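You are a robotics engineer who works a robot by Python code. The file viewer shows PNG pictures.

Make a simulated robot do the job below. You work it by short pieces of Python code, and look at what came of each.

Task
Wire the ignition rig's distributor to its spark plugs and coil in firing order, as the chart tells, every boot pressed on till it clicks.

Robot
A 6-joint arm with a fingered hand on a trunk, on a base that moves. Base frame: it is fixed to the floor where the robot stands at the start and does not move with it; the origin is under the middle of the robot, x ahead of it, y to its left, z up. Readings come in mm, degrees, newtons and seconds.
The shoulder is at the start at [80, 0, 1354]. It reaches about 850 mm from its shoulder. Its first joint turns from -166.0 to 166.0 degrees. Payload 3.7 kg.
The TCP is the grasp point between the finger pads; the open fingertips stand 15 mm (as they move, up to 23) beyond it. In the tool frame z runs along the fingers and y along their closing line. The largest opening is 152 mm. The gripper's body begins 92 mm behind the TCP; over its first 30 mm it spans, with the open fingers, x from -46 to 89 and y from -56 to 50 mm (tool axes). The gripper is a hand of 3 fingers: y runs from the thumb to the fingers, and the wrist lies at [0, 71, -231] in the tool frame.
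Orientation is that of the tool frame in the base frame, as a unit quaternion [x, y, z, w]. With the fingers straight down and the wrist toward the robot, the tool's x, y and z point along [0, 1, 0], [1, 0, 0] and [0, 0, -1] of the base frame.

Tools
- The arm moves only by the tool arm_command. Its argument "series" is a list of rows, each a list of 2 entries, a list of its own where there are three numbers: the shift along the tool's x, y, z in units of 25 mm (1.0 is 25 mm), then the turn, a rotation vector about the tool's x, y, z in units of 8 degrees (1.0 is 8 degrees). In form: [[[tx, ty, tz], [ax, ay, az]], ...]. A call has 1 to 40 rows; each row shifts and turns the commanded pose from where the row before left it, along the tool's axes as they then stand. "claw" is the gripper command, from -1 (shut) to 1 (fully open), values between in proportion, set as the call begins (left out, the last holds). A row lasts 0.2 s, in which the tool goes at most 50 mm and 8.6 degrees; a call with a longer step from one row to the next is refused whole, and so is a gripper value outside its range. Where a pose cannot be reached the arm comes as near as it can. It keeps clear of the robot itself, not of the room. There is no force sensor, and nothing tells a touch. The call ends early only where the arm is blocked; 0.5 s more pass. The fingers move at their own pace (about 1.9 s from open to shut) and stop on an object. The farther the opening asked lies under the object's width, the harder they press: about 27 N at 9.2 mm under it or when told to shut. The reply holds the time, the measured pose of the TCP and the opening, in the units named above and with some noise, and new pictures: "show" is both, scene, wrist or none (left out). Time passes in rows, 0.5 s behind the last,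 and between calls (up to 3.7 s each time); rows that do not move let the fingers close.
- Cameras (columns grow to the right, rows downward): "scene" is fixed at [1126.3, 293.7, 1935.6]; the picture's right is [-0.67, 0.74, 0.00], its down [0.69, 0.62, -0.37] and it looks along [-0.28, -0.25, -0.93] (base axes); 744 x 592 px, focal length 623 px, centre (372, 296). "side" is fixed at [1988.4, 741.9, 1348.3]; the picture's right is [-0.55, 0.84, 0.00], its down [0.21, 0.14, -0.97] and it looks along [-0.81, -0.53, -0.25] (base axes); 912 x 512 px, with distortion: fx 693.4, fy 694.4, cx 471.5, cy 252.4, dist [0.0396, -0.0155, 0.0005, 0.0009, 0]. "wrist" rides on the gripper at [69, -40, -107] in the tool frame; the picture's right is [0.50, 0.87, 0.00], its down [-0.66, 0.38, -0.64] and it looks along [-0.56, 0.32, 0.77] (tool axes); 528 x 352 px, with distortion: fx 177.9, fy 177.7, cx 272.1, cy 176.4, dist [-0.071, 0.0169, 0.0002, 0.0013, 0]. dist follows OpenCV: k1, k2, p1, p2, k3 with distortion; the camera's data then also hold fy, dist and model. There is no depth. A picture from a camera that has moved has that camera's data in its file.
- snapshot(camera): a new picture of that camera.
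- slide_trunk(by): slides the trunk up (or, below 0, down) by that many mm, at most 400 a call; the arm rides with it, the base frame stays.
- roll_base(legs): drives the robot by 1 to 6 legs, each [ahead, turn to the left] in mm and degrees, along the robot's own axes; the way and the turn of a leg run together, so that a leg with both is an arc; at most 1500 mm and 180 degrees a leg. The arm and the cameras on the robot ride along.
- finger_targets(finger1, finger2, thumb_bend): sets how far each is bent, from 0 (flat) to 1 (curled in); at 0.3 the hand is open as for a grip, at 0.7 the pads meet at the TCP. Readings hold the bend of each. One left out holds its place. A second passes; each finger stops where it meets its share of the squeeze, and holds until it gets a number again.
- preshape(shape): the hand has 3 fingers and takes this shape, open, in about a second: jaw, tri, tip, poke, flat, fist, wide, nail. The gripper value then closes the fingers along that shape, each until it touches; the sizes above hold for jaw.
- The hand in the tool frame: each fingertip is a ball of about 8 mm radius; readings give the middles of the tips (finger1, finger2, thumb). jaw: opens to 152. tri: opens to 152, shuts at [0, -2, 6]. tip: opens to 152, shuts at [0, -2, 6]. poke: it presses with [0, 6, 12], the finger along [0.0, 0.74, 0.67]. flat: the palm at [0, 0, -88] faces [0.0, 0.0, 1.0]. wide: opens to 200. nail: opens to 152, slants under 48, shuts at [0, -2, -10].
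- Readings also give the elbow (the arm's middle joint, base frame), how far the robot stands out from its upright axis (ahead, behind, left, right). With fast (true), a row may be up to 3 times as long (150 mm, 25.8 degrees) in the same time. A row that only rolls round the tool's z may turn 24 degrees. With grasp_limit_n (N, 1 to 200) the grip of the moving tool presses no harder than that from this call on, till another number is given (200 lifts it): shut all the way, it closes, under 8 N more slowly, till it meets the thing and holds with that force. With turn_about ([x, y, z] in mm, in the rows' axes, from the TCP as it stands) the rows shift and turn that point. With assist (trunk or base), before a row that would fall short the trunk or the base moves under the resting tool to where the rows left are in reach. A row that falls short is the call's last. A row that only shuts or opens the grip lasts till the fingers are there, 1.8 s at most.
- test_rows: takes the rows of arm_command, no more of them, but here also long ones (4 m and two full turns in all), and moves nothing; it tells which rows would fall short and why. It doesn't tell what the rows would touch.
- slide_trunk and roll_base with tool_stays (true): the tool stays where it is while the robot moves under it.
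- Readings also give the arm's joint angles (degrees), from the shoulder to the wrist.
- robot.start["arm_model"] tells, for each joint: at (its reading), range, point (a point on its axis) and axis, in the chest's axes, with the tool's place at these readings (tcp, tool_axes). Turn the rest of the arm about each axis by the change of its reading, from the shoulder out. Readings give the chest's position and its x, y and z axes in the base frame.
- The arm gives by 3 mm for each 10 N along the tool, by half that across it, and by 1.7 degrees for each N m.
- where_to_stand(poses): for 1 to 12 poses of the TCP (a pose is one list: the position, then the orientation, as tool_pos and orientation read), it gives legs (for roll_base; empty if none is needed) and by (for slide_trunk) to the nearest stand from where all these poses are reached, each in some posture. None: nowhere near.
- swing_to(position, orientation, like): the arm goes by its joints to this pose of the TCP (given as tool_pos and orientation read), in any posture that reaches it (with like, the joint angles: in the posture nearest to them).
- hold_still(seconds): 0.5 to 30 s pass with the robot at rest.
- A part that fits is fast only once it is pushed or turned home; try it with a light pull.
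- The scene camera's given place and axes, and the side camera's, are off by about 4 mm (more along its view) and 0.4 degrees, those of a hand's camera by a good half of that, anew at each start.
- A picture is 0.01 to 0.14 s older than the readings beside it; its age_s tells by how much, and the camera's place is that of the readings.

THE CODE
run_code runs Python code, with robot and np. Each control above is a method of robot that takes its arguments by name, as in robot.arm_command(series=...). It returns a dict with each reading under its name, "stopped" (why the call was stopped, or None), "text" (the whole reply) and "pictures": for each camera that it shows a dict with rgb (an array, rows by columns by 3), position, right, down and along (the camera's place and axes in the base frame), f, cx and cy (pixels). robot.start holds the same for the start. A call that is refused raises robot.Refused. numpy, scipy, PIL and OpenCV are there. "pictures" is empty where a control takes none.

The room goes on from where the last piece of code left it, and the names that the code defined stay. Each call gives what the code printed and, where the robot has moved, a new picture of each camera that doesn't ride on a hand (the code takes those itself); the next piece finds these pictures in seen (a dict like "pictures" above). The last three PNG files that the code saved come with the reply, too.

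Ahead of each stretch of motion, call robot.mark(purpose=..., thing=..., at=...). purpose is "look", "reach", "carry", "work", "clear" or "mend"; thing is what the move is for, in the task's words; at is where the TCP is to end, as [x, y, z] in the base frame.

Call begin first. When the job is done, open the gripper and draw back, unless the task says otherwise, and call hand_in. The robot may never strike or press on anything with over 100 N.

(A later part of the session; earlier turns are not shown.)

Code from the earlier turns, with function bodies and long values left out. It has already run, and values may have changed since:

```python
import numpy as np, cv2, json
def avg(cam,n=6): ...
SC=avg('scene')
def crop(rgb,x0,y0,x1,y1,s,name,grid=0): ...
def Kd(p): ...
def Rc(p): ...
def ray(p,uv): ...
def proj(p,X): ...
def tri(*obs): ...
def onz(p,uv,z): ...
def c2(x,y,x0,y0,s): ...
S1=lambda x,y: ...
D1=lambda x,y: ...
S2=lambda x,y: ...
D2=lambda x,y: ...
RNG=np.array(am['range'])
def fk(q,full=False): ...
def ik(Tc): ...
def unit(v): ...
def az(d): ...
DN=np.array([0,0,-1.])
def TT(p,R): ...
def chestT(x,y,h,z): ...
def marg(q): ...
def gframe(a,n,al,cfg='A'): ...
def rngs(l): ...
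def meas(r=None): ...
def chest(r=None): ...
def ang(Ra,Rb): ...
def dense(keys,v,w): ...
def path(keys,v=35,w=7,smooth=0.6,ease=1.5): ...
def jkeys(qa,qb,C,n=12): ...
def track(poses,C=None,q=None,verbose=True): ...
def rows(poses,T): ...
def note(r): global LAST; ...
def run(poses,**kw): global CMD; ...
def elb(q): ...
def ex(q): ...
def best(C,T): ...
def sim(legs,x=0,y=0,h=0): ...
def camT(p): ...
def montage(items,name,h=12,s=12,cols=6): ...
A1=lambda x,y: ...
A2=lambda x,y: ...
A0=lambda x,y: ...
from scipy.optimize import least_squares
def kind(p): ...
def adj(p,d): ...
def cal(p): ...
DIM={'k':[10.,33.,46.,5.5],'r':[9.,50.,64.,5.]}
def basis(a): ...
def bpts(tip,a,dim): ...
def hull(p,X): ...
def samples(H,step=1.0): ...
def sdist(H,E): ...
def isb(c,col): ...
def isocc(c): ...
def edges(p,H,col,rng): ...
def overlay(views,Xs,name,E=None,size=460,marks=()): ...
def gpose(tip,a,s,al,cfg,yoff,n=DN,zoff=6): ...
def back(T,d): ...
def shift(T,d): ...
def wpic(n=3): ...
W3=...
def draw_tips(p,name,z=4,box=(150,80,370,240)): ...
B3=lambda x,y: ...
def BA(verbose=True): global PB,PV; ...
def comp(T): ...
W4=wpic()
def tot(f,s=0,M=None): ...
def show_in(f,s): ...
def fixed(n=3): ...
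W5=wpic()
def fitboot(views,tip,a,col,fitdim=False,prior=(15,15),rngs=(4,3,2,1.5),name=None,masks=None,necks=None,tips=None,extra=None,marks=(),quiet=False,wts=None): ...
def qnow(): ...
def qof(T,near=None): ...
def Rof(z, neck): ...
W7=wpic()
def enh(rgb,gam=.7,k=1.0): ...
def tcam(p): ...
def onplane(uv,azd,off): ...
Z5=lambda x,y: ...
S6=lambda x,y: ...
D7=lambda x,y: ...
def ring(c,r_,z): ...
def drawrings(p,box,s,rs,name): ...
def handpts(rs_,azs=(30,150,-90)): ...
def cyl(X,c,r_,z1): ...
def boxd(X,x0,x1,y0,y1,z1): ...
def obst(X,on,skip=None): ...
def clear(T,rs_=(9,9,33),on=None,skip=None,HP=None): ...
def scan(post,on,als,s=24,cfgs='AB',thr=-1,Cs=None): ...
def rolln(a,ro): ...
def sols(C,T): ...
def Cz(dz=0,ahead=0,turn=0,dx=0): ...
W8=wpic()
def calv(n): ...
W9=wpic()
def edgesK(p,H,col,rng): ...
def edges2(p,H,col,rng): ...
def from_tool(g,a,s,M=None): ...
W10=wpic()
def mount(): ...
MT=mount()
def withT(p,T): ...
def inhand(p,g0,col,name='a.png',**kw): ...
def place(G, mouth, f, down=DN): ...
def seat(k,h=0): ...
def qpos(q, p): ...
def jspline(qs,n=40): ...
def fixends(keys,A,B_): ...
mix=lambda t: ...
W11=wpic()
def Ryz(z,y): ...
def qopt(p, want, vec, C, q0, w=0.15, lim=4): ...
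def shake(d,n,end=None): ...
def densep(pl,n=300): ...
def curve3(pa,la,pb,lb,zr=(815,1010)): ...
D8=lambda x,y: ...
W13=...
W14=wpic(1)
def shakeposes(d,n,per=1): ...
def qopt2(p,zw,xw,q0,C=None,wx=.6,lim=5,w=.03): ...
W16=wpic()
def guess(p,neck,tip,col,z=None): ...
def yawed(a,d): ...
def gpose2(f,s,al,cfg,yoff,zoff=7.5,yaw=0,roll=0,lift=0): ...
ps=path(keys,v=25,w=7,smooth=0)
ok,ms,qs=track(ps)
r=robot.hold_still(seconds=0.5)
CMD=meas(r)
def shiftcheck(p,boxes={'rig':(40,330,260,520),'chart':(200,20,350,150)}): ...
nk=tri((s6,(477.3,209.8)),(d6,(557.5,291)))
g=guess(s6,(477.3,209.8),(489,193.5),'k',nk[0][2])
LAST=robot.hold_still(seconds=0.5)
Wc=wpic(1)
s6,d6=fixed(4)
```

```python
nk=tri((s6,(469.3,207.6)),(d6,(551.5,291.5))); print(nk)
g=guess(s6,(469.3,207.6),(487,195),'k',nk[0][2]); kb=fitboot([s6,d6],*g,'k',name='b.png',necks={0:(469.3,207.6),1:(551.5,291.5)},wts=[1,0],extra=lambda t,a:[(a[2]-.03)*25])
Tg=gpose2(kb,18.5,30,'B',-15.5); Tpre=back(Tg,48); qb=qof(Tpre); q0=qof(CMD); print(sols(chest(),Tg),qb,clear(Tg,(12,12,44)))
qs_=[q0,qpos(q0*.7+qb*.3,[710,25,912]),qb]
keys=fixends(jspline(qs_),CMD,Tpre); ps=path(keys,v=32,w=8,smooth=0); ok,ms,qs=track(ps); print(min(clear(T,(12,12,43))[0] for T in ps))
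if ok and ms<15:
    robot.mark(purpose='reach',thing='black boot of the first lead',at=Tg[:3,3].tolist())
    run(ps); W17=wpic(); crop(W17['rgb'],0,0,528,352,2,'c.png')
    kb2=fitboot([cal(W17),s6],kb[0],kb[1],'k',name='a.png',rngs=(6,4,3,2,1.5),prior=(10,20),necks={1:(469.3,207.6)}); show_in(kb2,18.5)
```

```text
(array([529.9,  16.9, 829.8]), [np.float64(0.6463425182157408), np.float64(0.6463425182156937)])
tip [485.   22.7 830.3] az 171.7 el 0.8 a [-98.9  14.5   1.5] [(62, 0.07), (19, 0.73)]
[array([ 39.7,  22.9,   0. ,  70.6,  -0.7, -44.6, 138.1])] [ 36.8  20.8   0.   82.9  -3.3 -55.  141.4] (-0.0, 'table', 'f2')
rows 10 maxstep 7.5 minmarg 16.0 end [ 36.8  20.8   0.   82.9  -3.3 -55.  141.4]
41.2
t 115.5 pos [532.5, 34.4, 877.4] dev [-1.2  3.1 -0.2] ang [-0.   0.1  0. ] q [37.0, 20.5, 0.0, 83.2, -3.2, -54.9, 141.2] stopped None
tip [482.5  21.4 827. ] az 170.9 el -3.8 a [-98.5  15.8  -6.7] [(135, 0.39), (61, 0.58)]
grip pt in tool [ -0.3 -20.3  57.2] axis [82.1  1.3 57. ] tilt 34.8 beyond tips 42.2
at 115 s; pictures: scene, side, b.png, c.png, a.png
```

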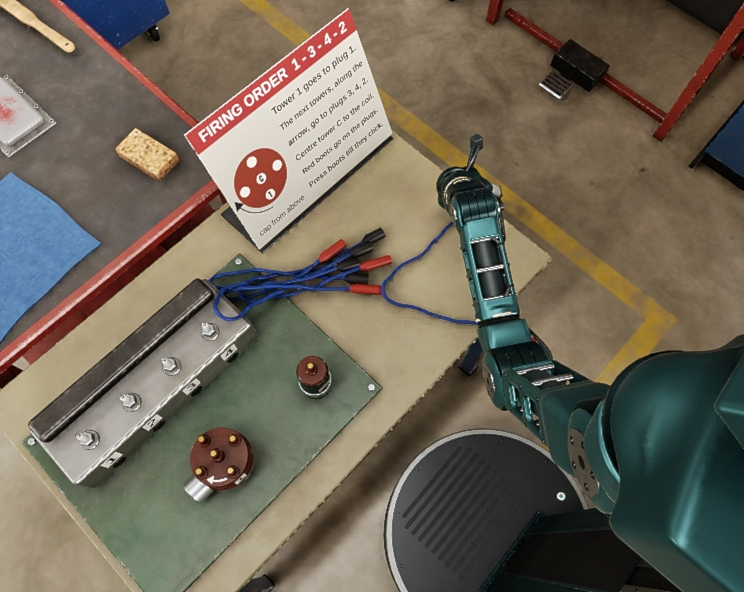

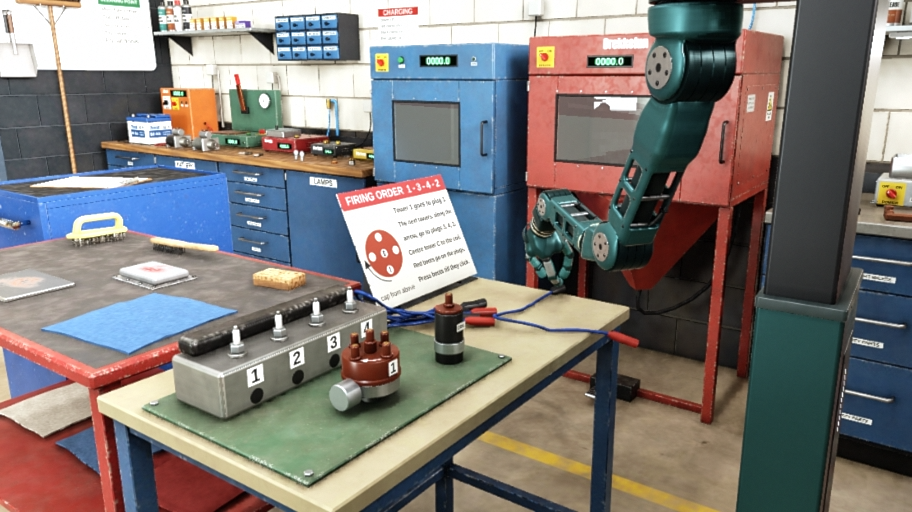

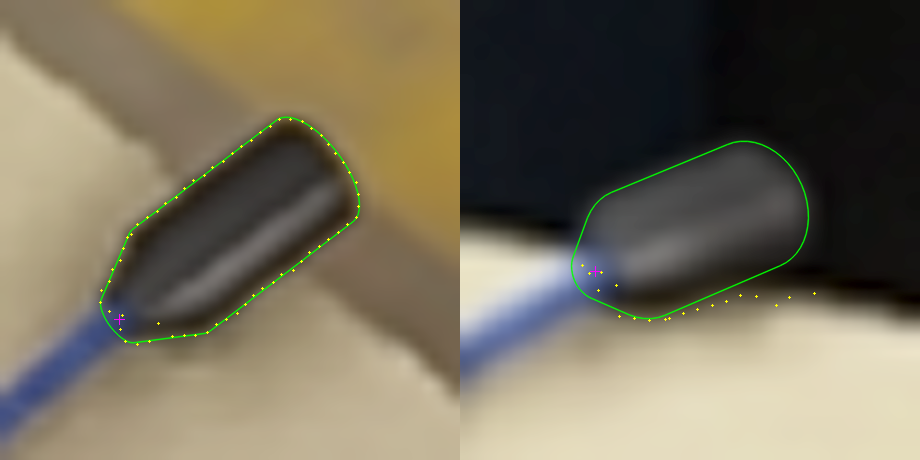

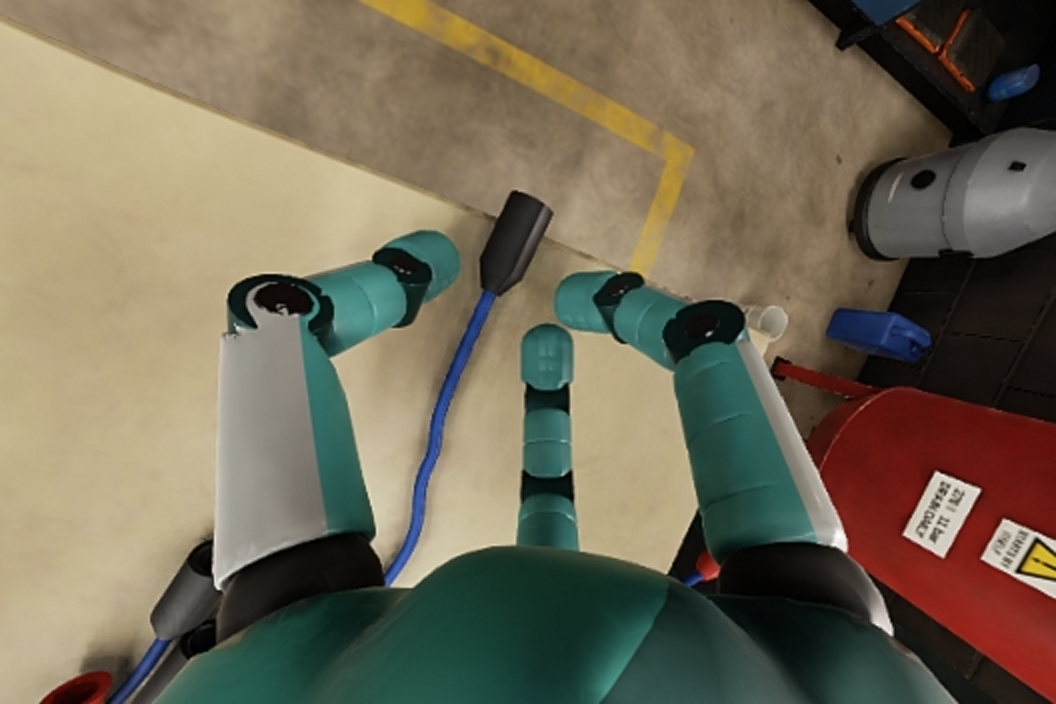

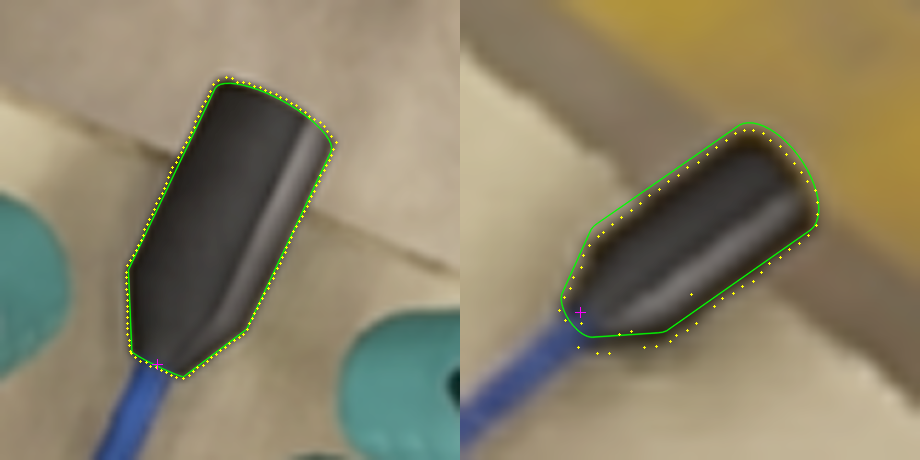

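```python
CMD=meas()
def wv(p): return withT(p,p['tool']@MT)
WL=[W3,W4,W5,W7,W8,W9,W10,W11,W13,W14,W16,W17]; MT=mount(); print(MT[:3,3])
kb2=fitboot([wv(W17)],kb2[0],kb2[1],'k',rngs=(3,2,1.5),prior=(10,20),extra=lambda t,a:[(t[2]-a[2]*20-829.5)*8,a[2]*100*2]); show_in(kb2,18.5)
Tg=gpose2(kb2,18.5,28,'B',-15,zoff=8.5); print(clear(Tg,(12,12,44)))
run(path([CMD,Tg],v=18)); W18=wpic(); draw_tips(W18,'b.png',5)
G=inhand(W18,tot(kb2),'k')
```

```text
[  66.9  -41.  -106.4]
tip [481.2  21.4 832.3] az 171.3 el -0.0 a [-98.9  15.1  -0. ] [(138, 0.06)]
grip pt in tool [  2.9 -20.4  54.3] axis [85.7  0.6 51.4] tilt 31.0 beyond tips 39.9
(3.7, 'table', 'f2')
t 117.0 pos [506.4, 30.8, 841.2] dev [ 0.7 -2.   1.3] ang [-0.2 -0.2 -0.3] q [40.8, 25.0, 0.0, 69.2, 2.3, -46.9, 137.7] stopped None
mouth in tool [ 16.6 -14.7  17.5] axis [88.8 -0.3 46. ] tilt 27.4 tips s [10.2 28.5 20.1] dist [22.2 20.9 29.5] h [-6.2  1.7 -2.8]
at 117 s; pictures: scene, side, b.png, a.png
```

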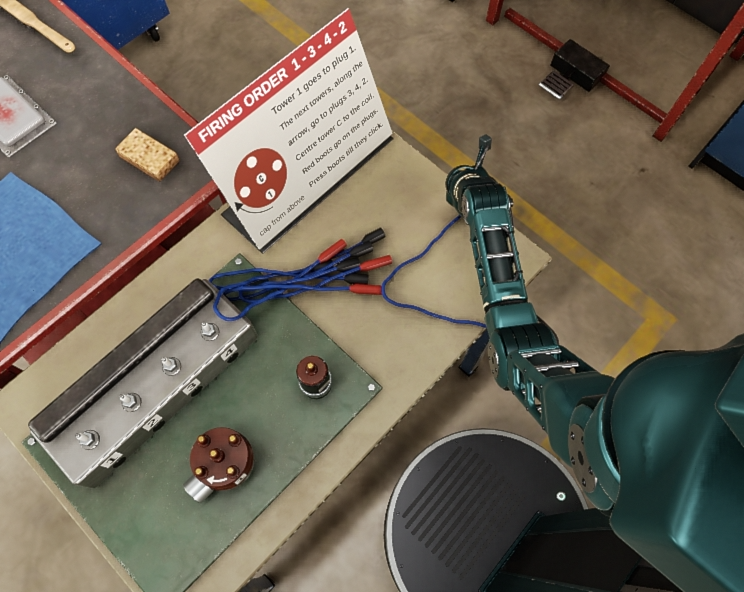

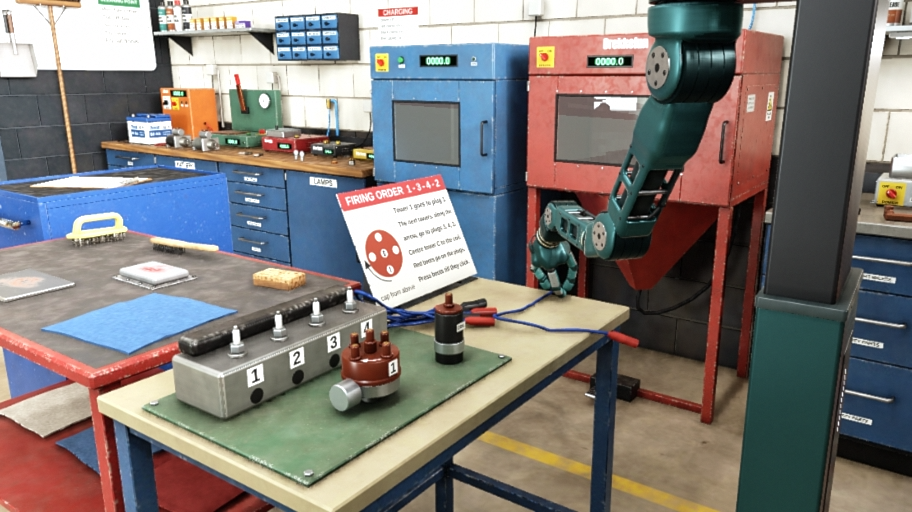

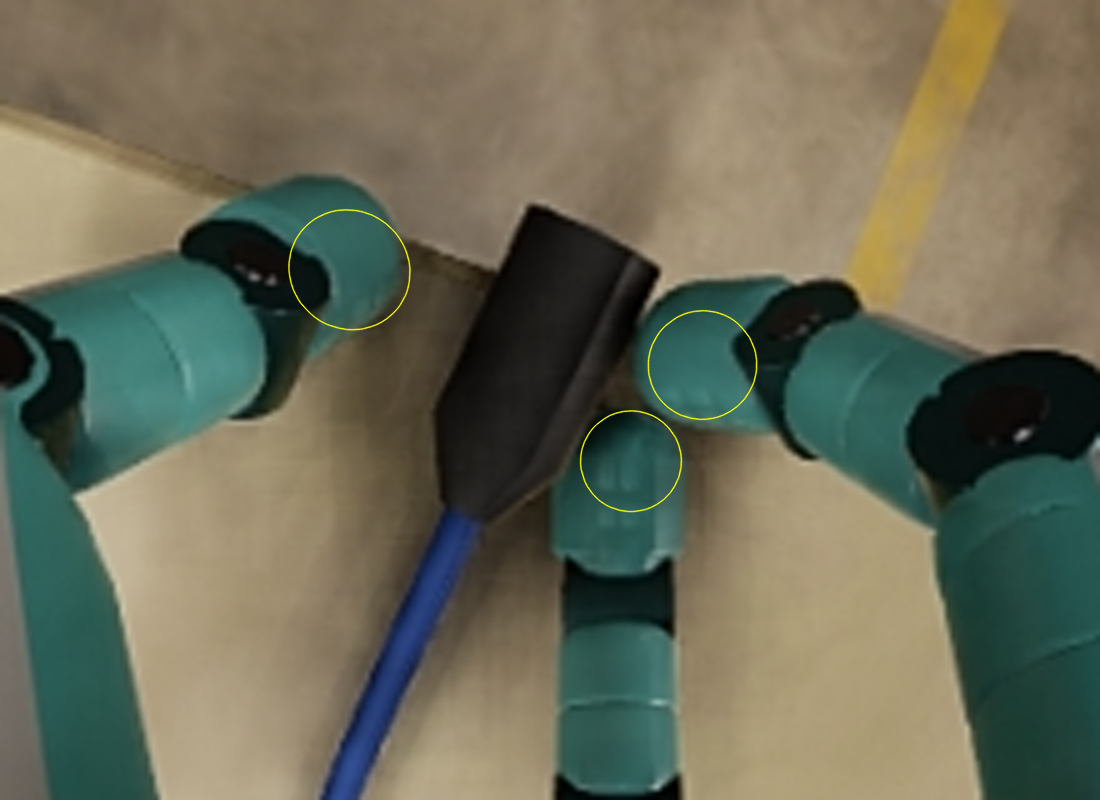

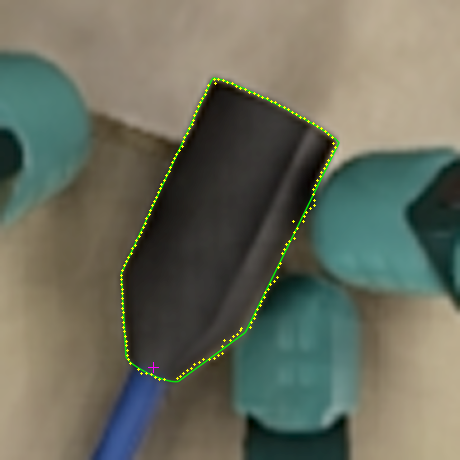

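```python
DIM['k']=[11.2,33.9,46.1,4.9]
G=inhand(W18,G,'k'); M=meas(); print('boot z',(M[:3,:3]@(G[0]-18*G[1])+M[:3,3]))
aw=M[:3,:3]@G[1]
T=shift(CMD,aw*1.0+[0,0,-3.3]); run([T])
r=robot.finger_targets(finger1=0.685,finger2=0.685,thumb_bend=0.75); note(r); print(r['bend'],r['fingertips'])
W19=wpic(); draw_tips(W19,'b.png',5); G=inhand(W19,(G[0]+[0,3,-2],G[1]),'k')
```

```text
mouth in tool [ 16.  -14.3  19.2] axis [88.8 -0.3 45.9] tilt 27.3 tips s [10.3 28.7 20.3] dist [22.4 20.4 30.1] h [-8.  -0.2 -4.7]
boot z [499.2  17.4 831.6]
t 117.6 pos [505.7, 32.3, 837.2] dev [ 1.  -0.7  0.6] ang [-0.1 -0.1 -0.2] q [40.7, 25.0, 0.0, 68.5, 2.3, -46.1, 137.7] stopped None
t 118.9 pos [507.6, 30.0, 840.9] dev [ 2.9 -3.   4.3] ang [-0.4 -0.2 -0.1] q [40.7, 25.1, 0.0, 69.0, 2.3, -46.6, 137.7] stopped None
[0.66, 0.66, 0.66] [[12.1, 6.8, 8.2], [-13.1, 6.7, 6.6], [-0.2, -22.8, 10.0]]
mouth in tool [ 18.9 -10.2  15.4] axis [90.5 -6.  42.1] tilt 24.9 tips s [10.2 33.7 18.8] dist [16.8 15.9 14.2] h [-3.2  6.   2.8]
at 119 s; pictures: scene, side, b.png, a.png
```

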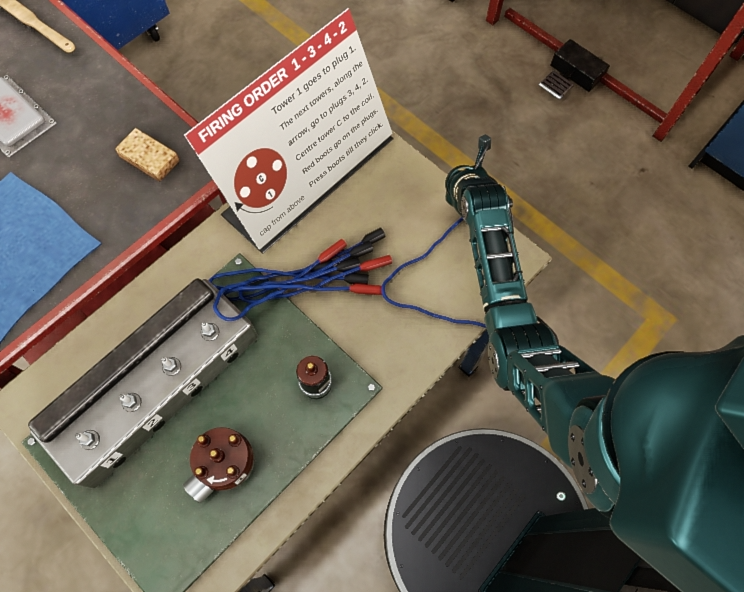

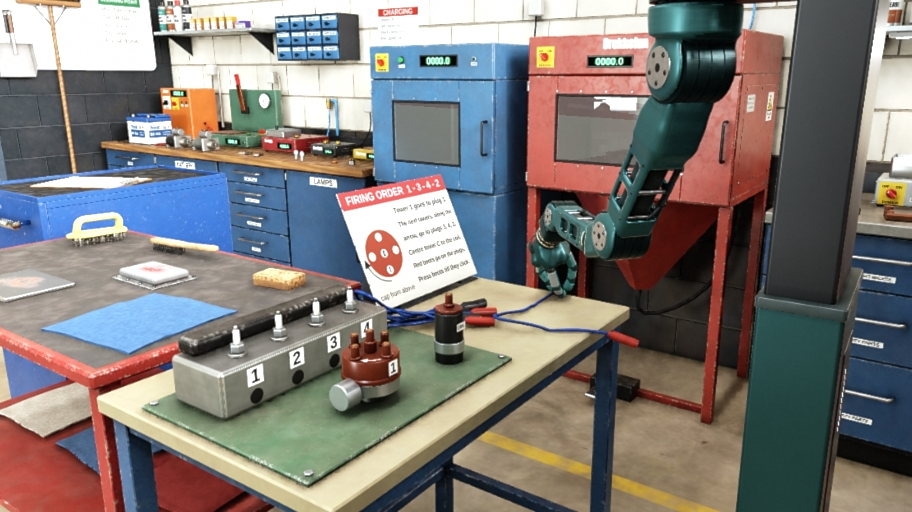

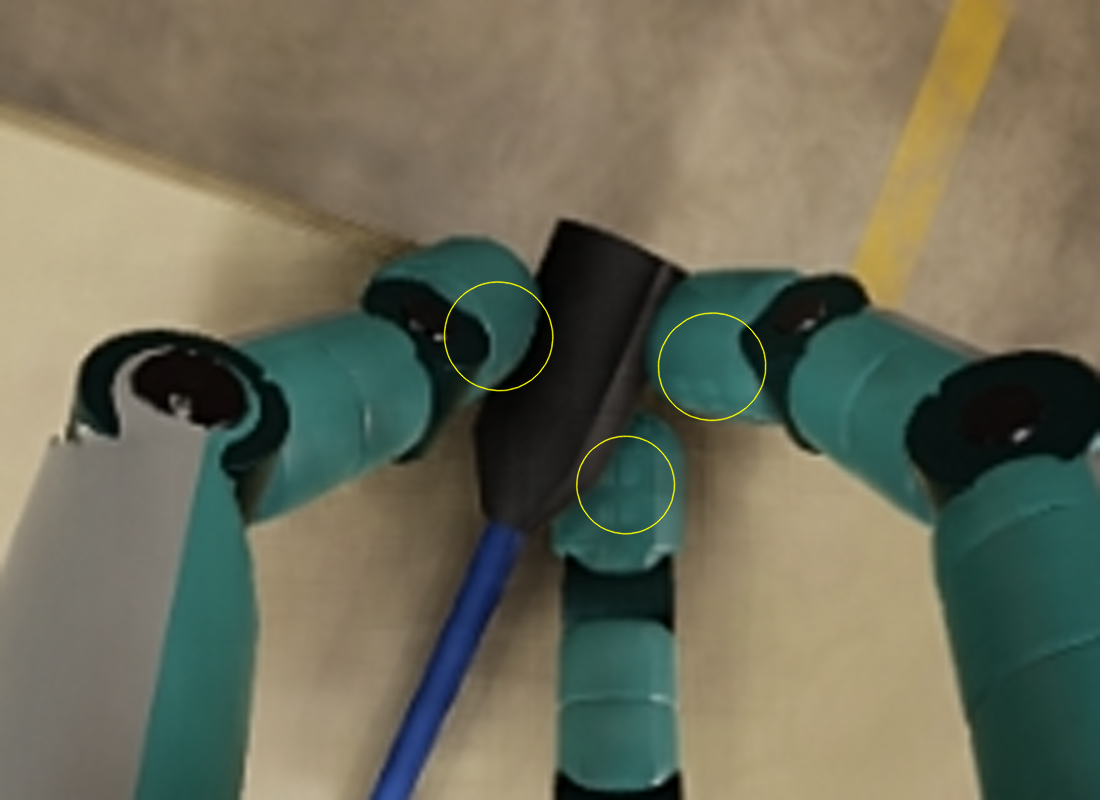

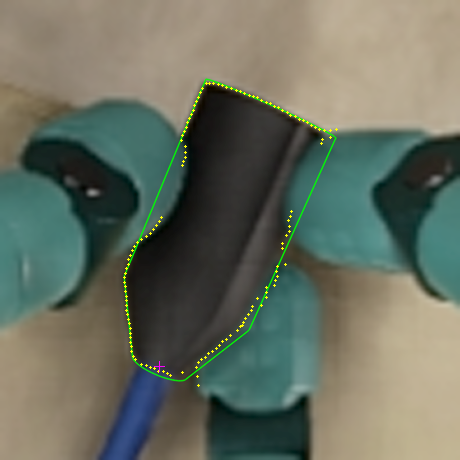

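```python
robot.mark(purpose='mend',thing='grip on the black boot',at=CMD[:3,3].tolist())
LAST=robot.finger_targets(finger1=0.70,finger2=0.70,thumb_bend=0.56)
run([shift(CMD,aw*2.0+[0,0,1.0]+M[:3,1]*2)]); W18=wpic(); print(LAST['fingertips'])
G=inhand(W18,(G[0]+[-2,-3,0],G[1]),'k'); draw_tips(W18,'b.png',5)
```

```text
t 121.5 pos [504.3, 33.0, 838.0] dev [ 1.3 -2.2  0.4] ang [-0.1 -0.2 -0.3] q [41.2, 24.9, 0.0, 68.8, 2.7, -46.4, 137.2] stopped None
[[7.8, 4.1, 6.3], [-7.9, 5.8, 5.9], [-0.7, -35.5, 7.3]]
mouth in tool [ 16.3 -18.6  12.2] axis [92.2 -3.6 38.5] tilt 22.6 tips s [11.  25.7 17. ] dist [22.4 23.7 17.7] h [-1.9  3.8  1.7]
at 121 s; pictures: scene, side, a.png, b.png
```

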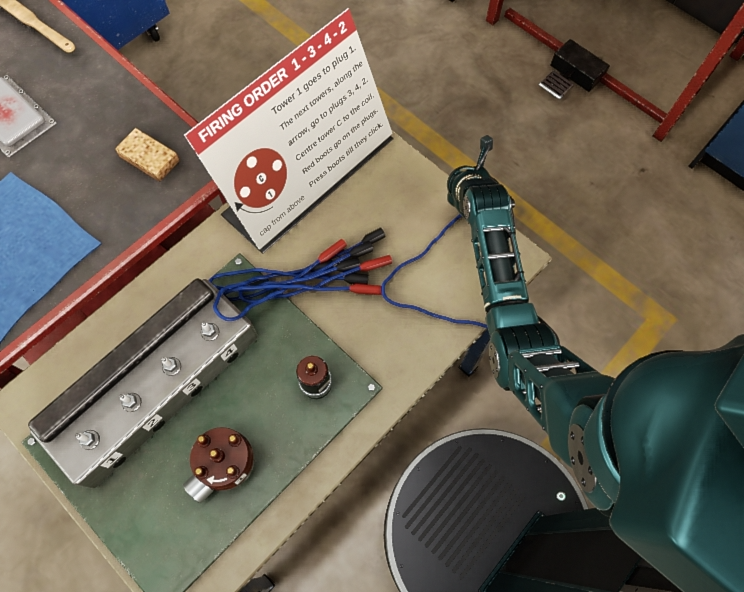

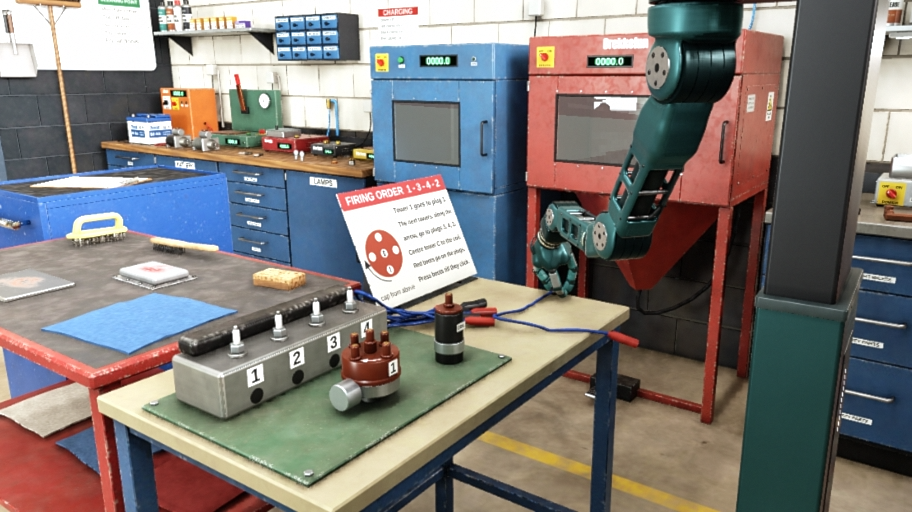

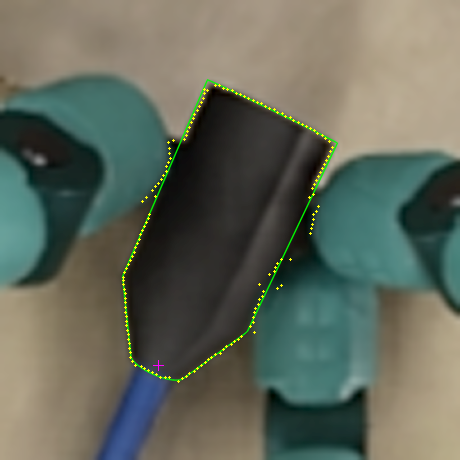

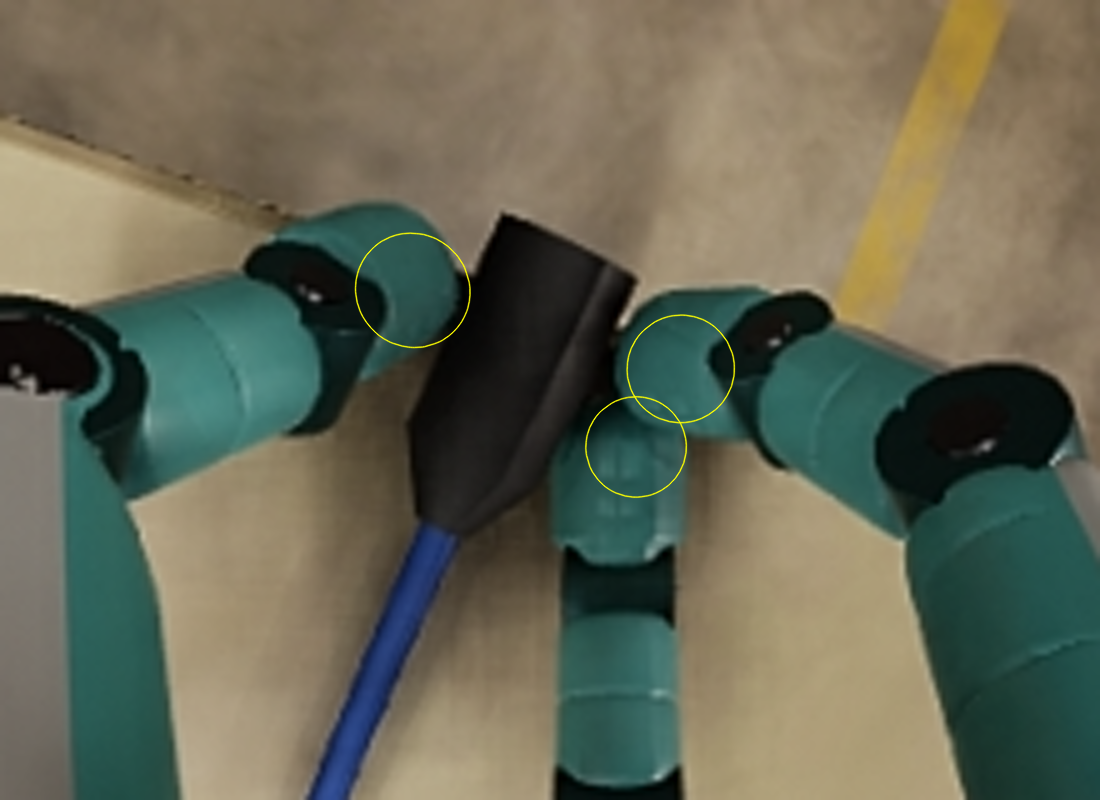

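```python
r=robot.finger_targets(finger1=0.70,finger2=0.70,thumb_bend=0.75); note(r); print(r['bend'],r['fingertips'])
W19=wpic(); G=inhand(W19,(G[0]+[1,7,2],G[1]),'k')
for f in (30,35,40,45):
    print(f,[ (np.round(q).astype(int).tolist()) for h in (0,35) for q in ik(np.linalg.inv(chest())@place(G,seat('T3',h),f))],clear(place(G,seat('T3'),f),(11,11,25),skip='T3'),clear(place(G,seat('T3'),f),(11,11,34),skip='T3'))
```

```text
t 122.8 pos [505.2, 32.9, 839.0] dev [ 2.2 -2.3  1.4] ang [-0.3 -0.1 -0.1] q [41.1, 24.9, 0.0, 69.1, 2.8, -46.5, 137.1] stopped None
[0.69, 0.69, 0.65] [[8.9, 5.4, 5.2], [-7.9, 5.2, 6.8], [0.1, -26.6, 10.9]]
mouth in tool [ 18.1 -12.6  11.8] axis [95.3  1.9 30.1] tilt 17.5 tips s [10.4 25.9 17.6] dist [18.5 18.5 14.4] h [-3.6  3.   4.7]
30 [[-6, 36, 0, 41, 81, -70, 158], [-6, 33, 0, 54, 78, -72, 168]] (-18.1, 'block', 'cam') (-18.1, 'block', 'cam')
35 [[-6, 39, 0, 43, 79, -76, 162]] (-26.2, 'block', 'cam') (-26.2, 'block', 'cam')
40 [[-7, 49, 0, 22, 81, -78, 151], [-7, 56, 0, 5, 83, -77, 141]] (-26.2, 'block', 'cam') (-26.2, 'block', 'cam')
45 [] (-26.2, 'block', 'cam') (-26.2, 'block', 'cam')
at 123 s; pictures: scene, side, a.png
```

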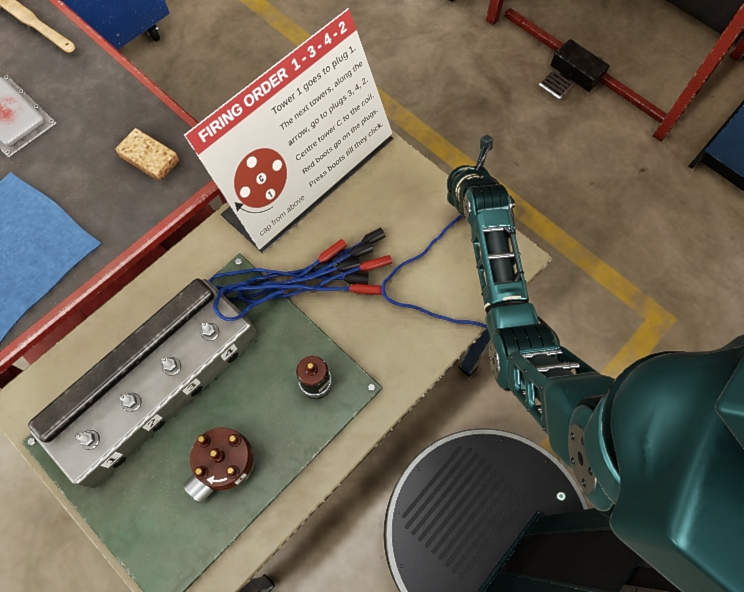

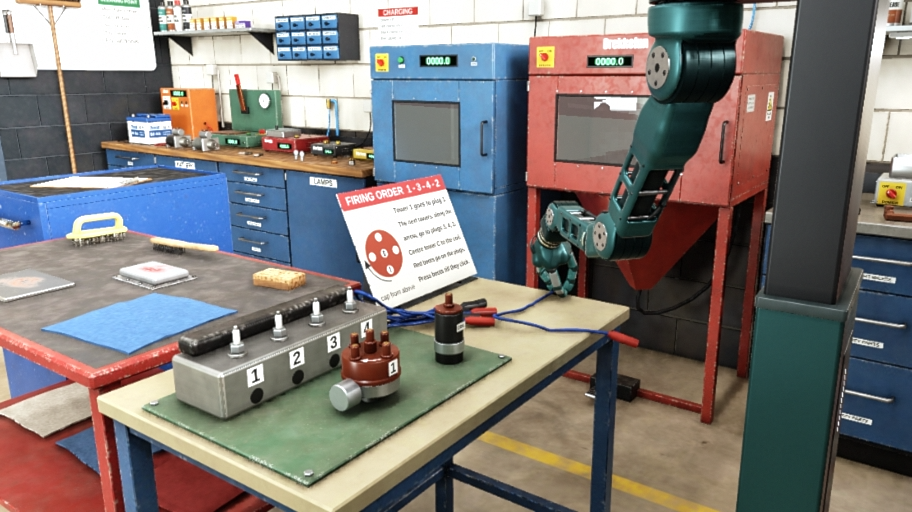

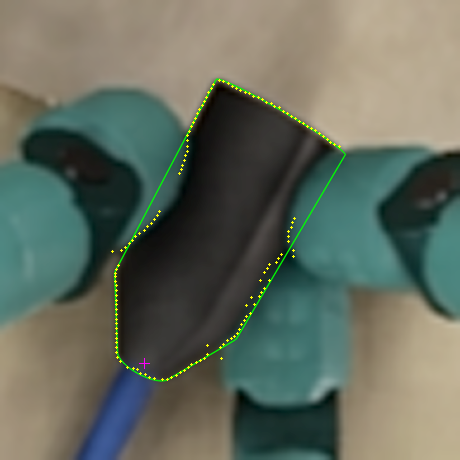

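```python
G=(G[0]+[0,0,2],unit([.91,0.01,.42]))
for post,f in (('T4',-40),('T4',-10),('T4',10),('T3',36)): print(post,f,ik(np.linalg.inv(chest())@place(G,seat(post,30),f)),clear(place(G,seat(post),f),(10,10,27),skip=post))
q0=qof(CMD); qt=qof(place(G,seat('T4',40),-10))
qs_=[q0,qpos(q0,CMD[:3,3]+[8,3,50]),qpos(q0*.7+qt*.3,[590,60,1060])]
keys=jspline(qs_); keys=fixends(keys,CMD,keys[-1]); ps=path(keys,v=25,w=6,smooth=0); ok,ms,qs=track(ps)
for T in ps[::2]: print(T[:3,3],'neck',-T[:3,:3]@G[1]*100,'y',T[:3,1]*100)
robot.mark(purpose='carry',thing='black boot of the first lead to the distributor',at=ps[-1][:3,3].tolist())
if ok and ms<14:
    run(ps); print(LAST['fingertips']); W20=wpic(); s6,d6=fixed(3); crop(W20['rgb'],0,0,528,352,2,'c.png')
    M=meas(); f_=fitboot([wv(W20),s6,d6],M[:3,:3]@G[0]+M[:3,3],M[:3,:3]@G[1],'k',name='a.png',prior=(6,15),wts=[1,0,0]); show_in(f_,18)
```

```text
T4 -40 [array([-36.8,  -8.7,   0. , 117.2, 139.6,  47.2, 113.4]), array([-36.8,  -8.7,   0. , 117.2, -40.4, -47.2, -66.6])] (-2.2, 'cap', 'f1')
T4 -10 [array([ -11.9,   -2.2,    0. ,  110.5, -145. ,   44.1,   38.1]), array([ -11.9,   -2.2,    0. ,  110.5,   35. ,  -44.1, -141.9])] (-11.1, 'coilbody', 'cam')
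T4 10 [array([  -4.6,    9.3,    0. ,   96.6,   58.3,  -61.7, -166.5])] (3.6, 'cap', 'f1')
T3 36 [array([ -7.4,  36.9,   0. ,  51.8,  71.4, -75.7, 166.5])] (-8.6, 'block', 'cam')
rows 18 maxstep 8.5 minmarg 23.9 end [ 36.   -6.9   0.  123.1  12.1 -46.2  53.6]
[502.8  34.5 846. ] neck [ 98.4 -16.1  -7.2] y [15.  98.8 -2.6]
[512.5  39.4 890.3] neck [ 97.4 -16.6 -15.3] y [ 13.2  97.9 -15.7]
[525.6  53.6 926.4] neck [ 94.9  -7.1 -30.8] y [  0.8  98.6 -16.9]
[532.2  61.6 953.3] neck [ 88.7   4.9 -45.9] y [-11.9  98.8 -10.2]
[538.9  66.2 977.6] neck [ 79.2  17.2 -58.6] y [-22.7  97.4  -0.4]
[ 547.2   67.9 1000.3] neck [ 66.6  29.2 -68.6] y [-31.2  94.3  11.3]
[ 557.9   67.3 1021.6] neck [ 51.7  40.5 -75.4] y [-37.1  89.7  24.1]
[ 571.4   64.7 1041.1] neck [ 34.9  50.7 -78.9] y [-40.2  83.7  37.3]
[ 587.2   60.7 1057.5] neck [ 17.8  58.9 -78.8] y [-40.5  76.8  49.6]
t 126.9 pos [590.9, 60.0, 1059.3] dev [ 0.9 -0.  -0.7] ang [ 0.2 -0.1 -0.4] q [35.4, -6.8, 0.0, 123.0, 10.9, -46.1, 54.7] stopped None
[[8.0, 5.7, 7.0], [-7.9, 5.2, 6.8], [0.1, -26.6, 10.9]]
tip [ 592.7   37.7 1068.8] az 273.8 el 58.6 a [  3.4 -52.   85.3] [(127, 0.33), (40, 0.8), (22, 1.33)]
grip pt in tool [  1.2 -13.3   5. ] axis [97.6  3.4 21.4] tilt 12.4 beyond tips -1.3
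at 127 s; pictures: scene, side, c.png, a.png
```

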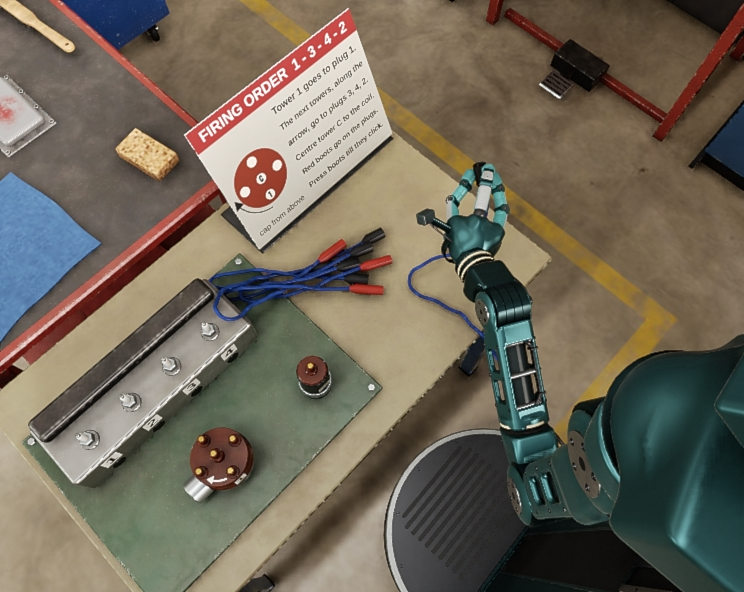

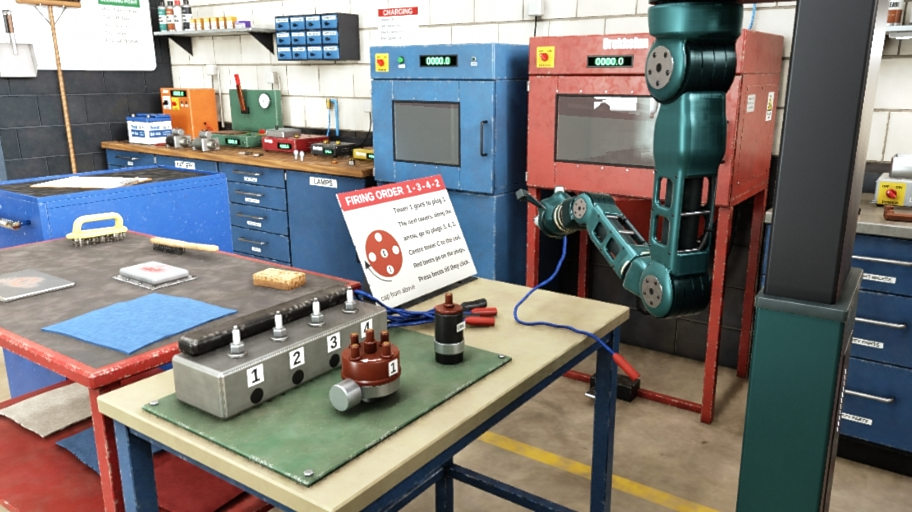

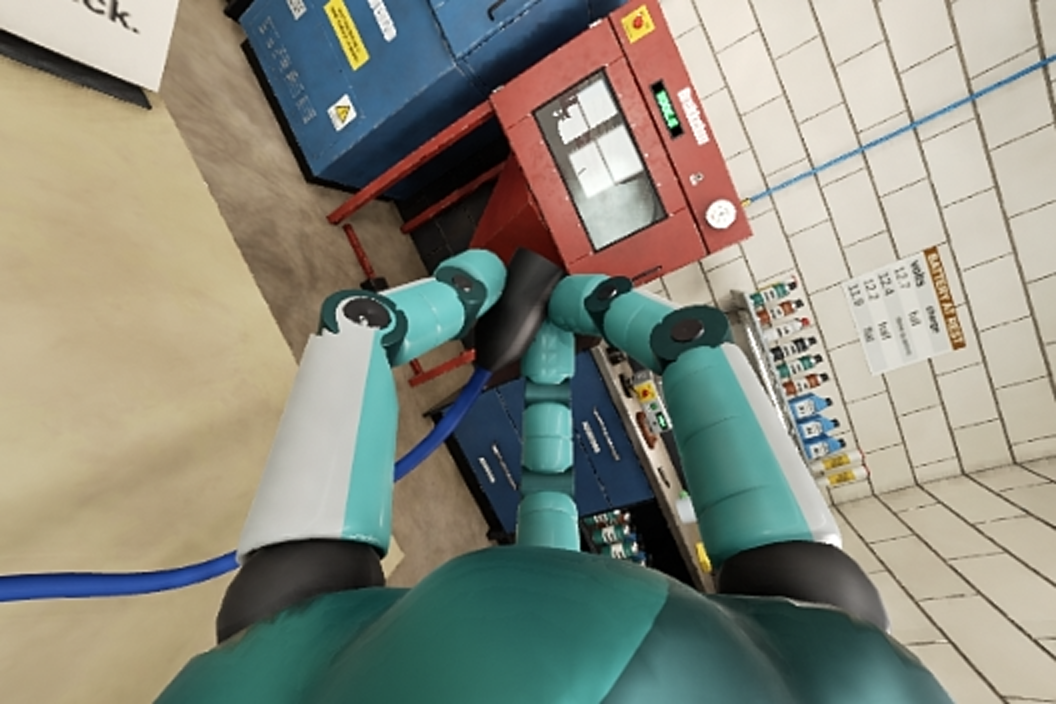

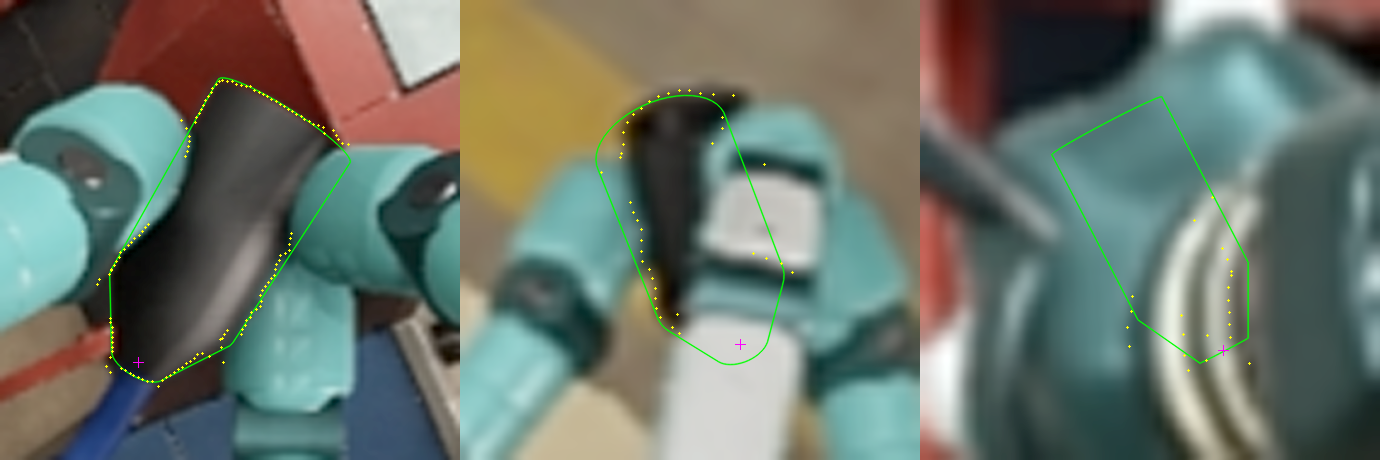

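```python
def Gof(al,s=18,cfg='B',y=-11.5):
    a=np.array([np.cos(np.radians(al))*(1 if cfg=='B' else -1),0,np.sin(np.radians(al))]); return (np.array([0,y,7])+a*s,a)
def scanG(G,post,on,rs_=(10,10,28),thr=-4,C=None,h=0,fs=range(-180,180,10)):
    o=[]
    for f in fs:
        T=place(G,seat(post,h),f); c=clear(T,rs_,on=on,skip=post); s=sols(chest() if C is None else C,T)
        if c[0]>thr and s: o.append(f'{f}:{c[0]:.0f}({c[1]},{c[2]})J{"/".join(str(int(q[6])) for q in s)}')
    print(post,' '.join(o))
for al in (18,23,28):
    print(al)
    for post in ('T3','T4','T1'): scanG(Gof(al),post,set(),fs=range(-180,180,5) if post=='T3' else range(-180,180,10))
for dz in (-60,-120): print(dz); scanG(Gof(25),'T3',set(),C=Cz(dz),fs=range(-180,180,5))
NK=-unit([.91,0,.42]); q=qof(CMD)
for p_ in ([640,130,1200],[680,200,1330],[695,215,1430],[800,90,1440]):
    q,T=qopt(np.array(p_),DN,NK,chest(),q,w=.25,lim=6); print(p_,q,T[:3,:3]@NK*100,T[:3,2]*100,round(ex(q)))
```

```text
18
T3 
T4 30:3(cap,f1)J166 40:0(block,cam)J155
T1 -90:-0(cap,f1)J-6 -80:1(cap,f1)J-12 -70:2(cap,f1)J-17 -60:3(cap,f1)J-21 -50:3(cap,f1)J-26 -40:4(cap,f1)J144/-35 -30:4(cap,f1)J125/-54 -20:-0(T4,th)J-103 -10:-3(T4,th)J33/-146 0:-2(T4,th)J15/-164 10:-3(C,th)J6
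23
T3 
T4 -40:-3(cap,f1)J123/-56 -30:-2(coilbody,cam)J94/-85 0:2(cap,f1)J15/-164 40:-1(block,cam)J160
T1 -80:2(cap,f1)J-18 -70:3(cap,f1)J-24 -60:4(cap,f1)J-29 -50:4(cap,f1)J-35 -40:4(cap,f1)J133/-46 -30:4(cap,f1)J114/-65 -20:1(T4,th)J-101 -10:-1(T4,th)J43/-136 0:-0(T4,th)J23/-156 10:-3(C,th)J-168
28
T3 -80:-2(cap,f1)J-26 30:-2(block,cam)J168 35:-2(block,cam)J162 40:-2(block,cam)J155
T4 -80:-2(cap,f1)J-28 -70:-2(cap,f1)J-34 -60:-2(cap,f1)J-41 -50:-2(cap,f1)J-50 -40:-1(cap,f1)J114/-65 -30:-3(coilbody,cam)J-89 0:3(cap,f1)J21/-158 40:4(block,cam)J163 50:-2(block,cam)J151
T1 -80:3(cap,f1)J-25 -70:4(cap,f1)J-31 -60:4(cap,f1)J-37 -50:5(cap,f1)J-44 -40:5(cap,f1)J-55 -30:5(ped,th)J106/-73 -20:3(T4,th)J-101 -10:1(T4,th)J49/-130 0:0(ped,th)J29/-150 10:-4(C,th)J-163 60:-3(cap,f1)J146
-60
T3 10:-4(cap,f1)J-159 15:-4(cap,f1)J-165
-120
T3 10:-4(cap,f1)J-149 15:-4(cap,f1)J-154 20:-4(cap,f1)J-159
[640, 130, 1200] [ 32.4 -18.    0.  137.6  17.9 -15.2  57.9] [  3.6   5.4 -99.8] [-86.5 -33.8  37. ] 19
[680, 200, 1330] [ 30.2 -14.6   0.  141.   13.7   7.5  45.3] [-39.4 -23.1 -89. ] [-65.3   1.2  75.7] 35
[695, 215, 1430] [ 30.9   3.    0.  141.   20.8   7.2  26.1] [-64.4 -28.7 -71. ] [-42.3  27.1  86.5] 125
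[800, 90, 1440] [  6.6   8.3   0.  141.   16.1  -6.8  40.1] [-34.7 -49.8 -79.5] [-52.5 -13.4  84. ] 163
at 127 s; pictures: none, as the robot has not moved
```

```python
def qoptw(p,want,vec,q0,C=None,w=.25,lim=6,j6max=-18):
    C=chest() if C is None else C
    def f(x):
        q=np.insert(x,2,0); T=C@fk(q); return np.r_[(T[:3,3]-p)*2,(T[:3,:3]@unit(vec)-unit(want))*57,(x-np.delete(q0,2))[3:]*w,max(0,45-ex(q))]
    lo,hi=np.delete(RNG[:,0],2)+lim,np.delete(RNG[:,1],2)-lim; lo[2]=22; hi[4]=j6max
    s=least_squares(f,np.clip(np.delete(q0,2),lo+.1,hi-.1),bounds=(lo,hi)); q=np.insert(s.x,2,0); return q,C@fk(q)
q=qof(CMD); qs_=[q]
for p_ in ([600,150,1170],[625,228,1290],[630,235,1425],[700,130,1450]):
    q,T=qoptw(np.array(p_),DN,NK,q+[0,0,0,0,0,0,10],w=.5); qs_.append(q); print(p_,q,T[:3,:3]@NK*100,T[:3,2]*100,round(ex(q)))
keys=jspline(qs_[:4]); keys=fixends(keys,CMD,keys[-1]); ps=path(keys,v=26,w=6,smooth=0); ok,ms,qs=track(ps)
print(robot.test_rows(series=rows(ps,CMD))['text'])
```

```text
[600, 150, 1170] [ 40.6 -15.7   0.  141.   14.7 -32.8  66.1] [ 20.5  18.5 -96.1] [-93.5 -30.8  17.8] 35
[625, 228, 1290] [ 36.5 -14.8   0.  141.  -54.8 -18.   95.3] [-29.7  27.2 -91.5] [-70.6   6.1  70.5] 37
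[630, 235, 1425] [ 21.2  19.8   0.  141.  -74.6 -49.5  95.5] [-24.8  -3.2 -96.8] [-62.3  53.1  57.5] 219
[700, 130, 1450] [ -0.2  34.2   0.  131.  -80.9 -61.8  92.2] [ -9.   -7.3 -99.3] [-78.6  41.   46.3] 301
rows 22 maxstep 9.5 minmarg 6.0 end [ 21.2  19.8   0.  141.  -74.6 -49.5  95.5]
every row is in reach
fingertips at the last pose, as now bent (base frame): [[634.0, 239.0, 1434.0], [625.0, 243.0, 1421.0], [610.0, 217.0, 1435.0]]
at 127 s; pictures: scene, side
```

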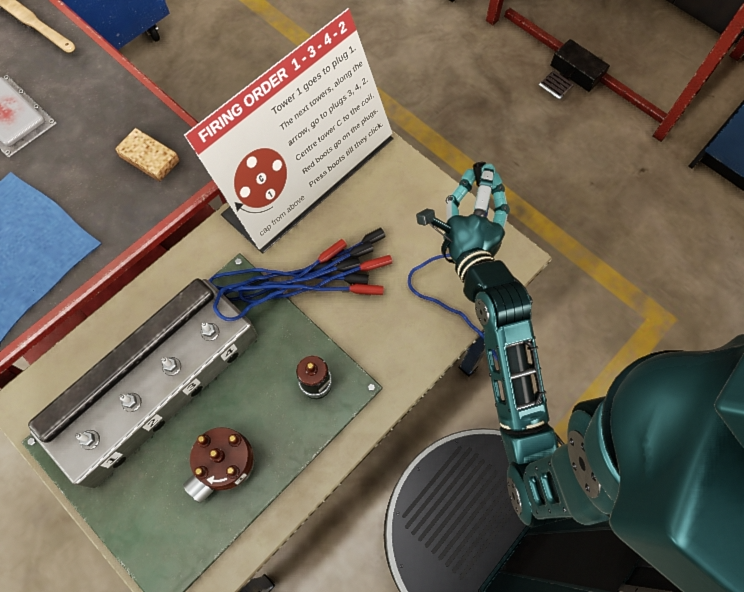

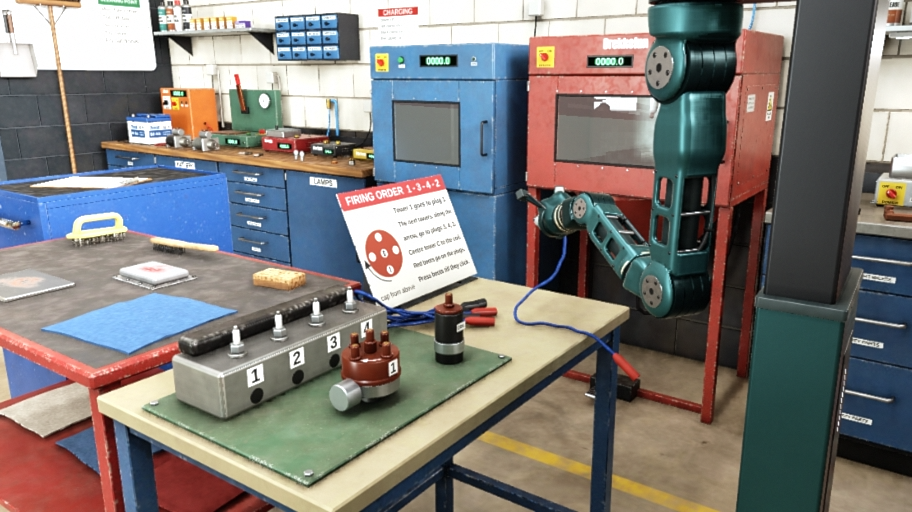

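```python
sc,sd=fixed(4)
from PIL import Image
Image.fromarray(sc['rgb'].astype(np.uint8)).resize((1488,1184),Image.LANCZOS).save('a_scene.png')
Image.fromarray(sd['rgb'].astype(np.uint8)).resize((1824,1024),Image.LANCZOS).save('a_side.png')
w=wpic(2)
Image.fromarray(w['rgb'].astype(np.uint8)).resize((1584,1056),Image.LANCZOS).save('a_wrist.png')
print(len(ps), G)
```

```text
22 (array([ 18.1, -12.6,  13.8]), array([0.9, 0. , 0.4]))
at 127 s; pictures: a_scene.png, a_side.png, a_wrist.png
```

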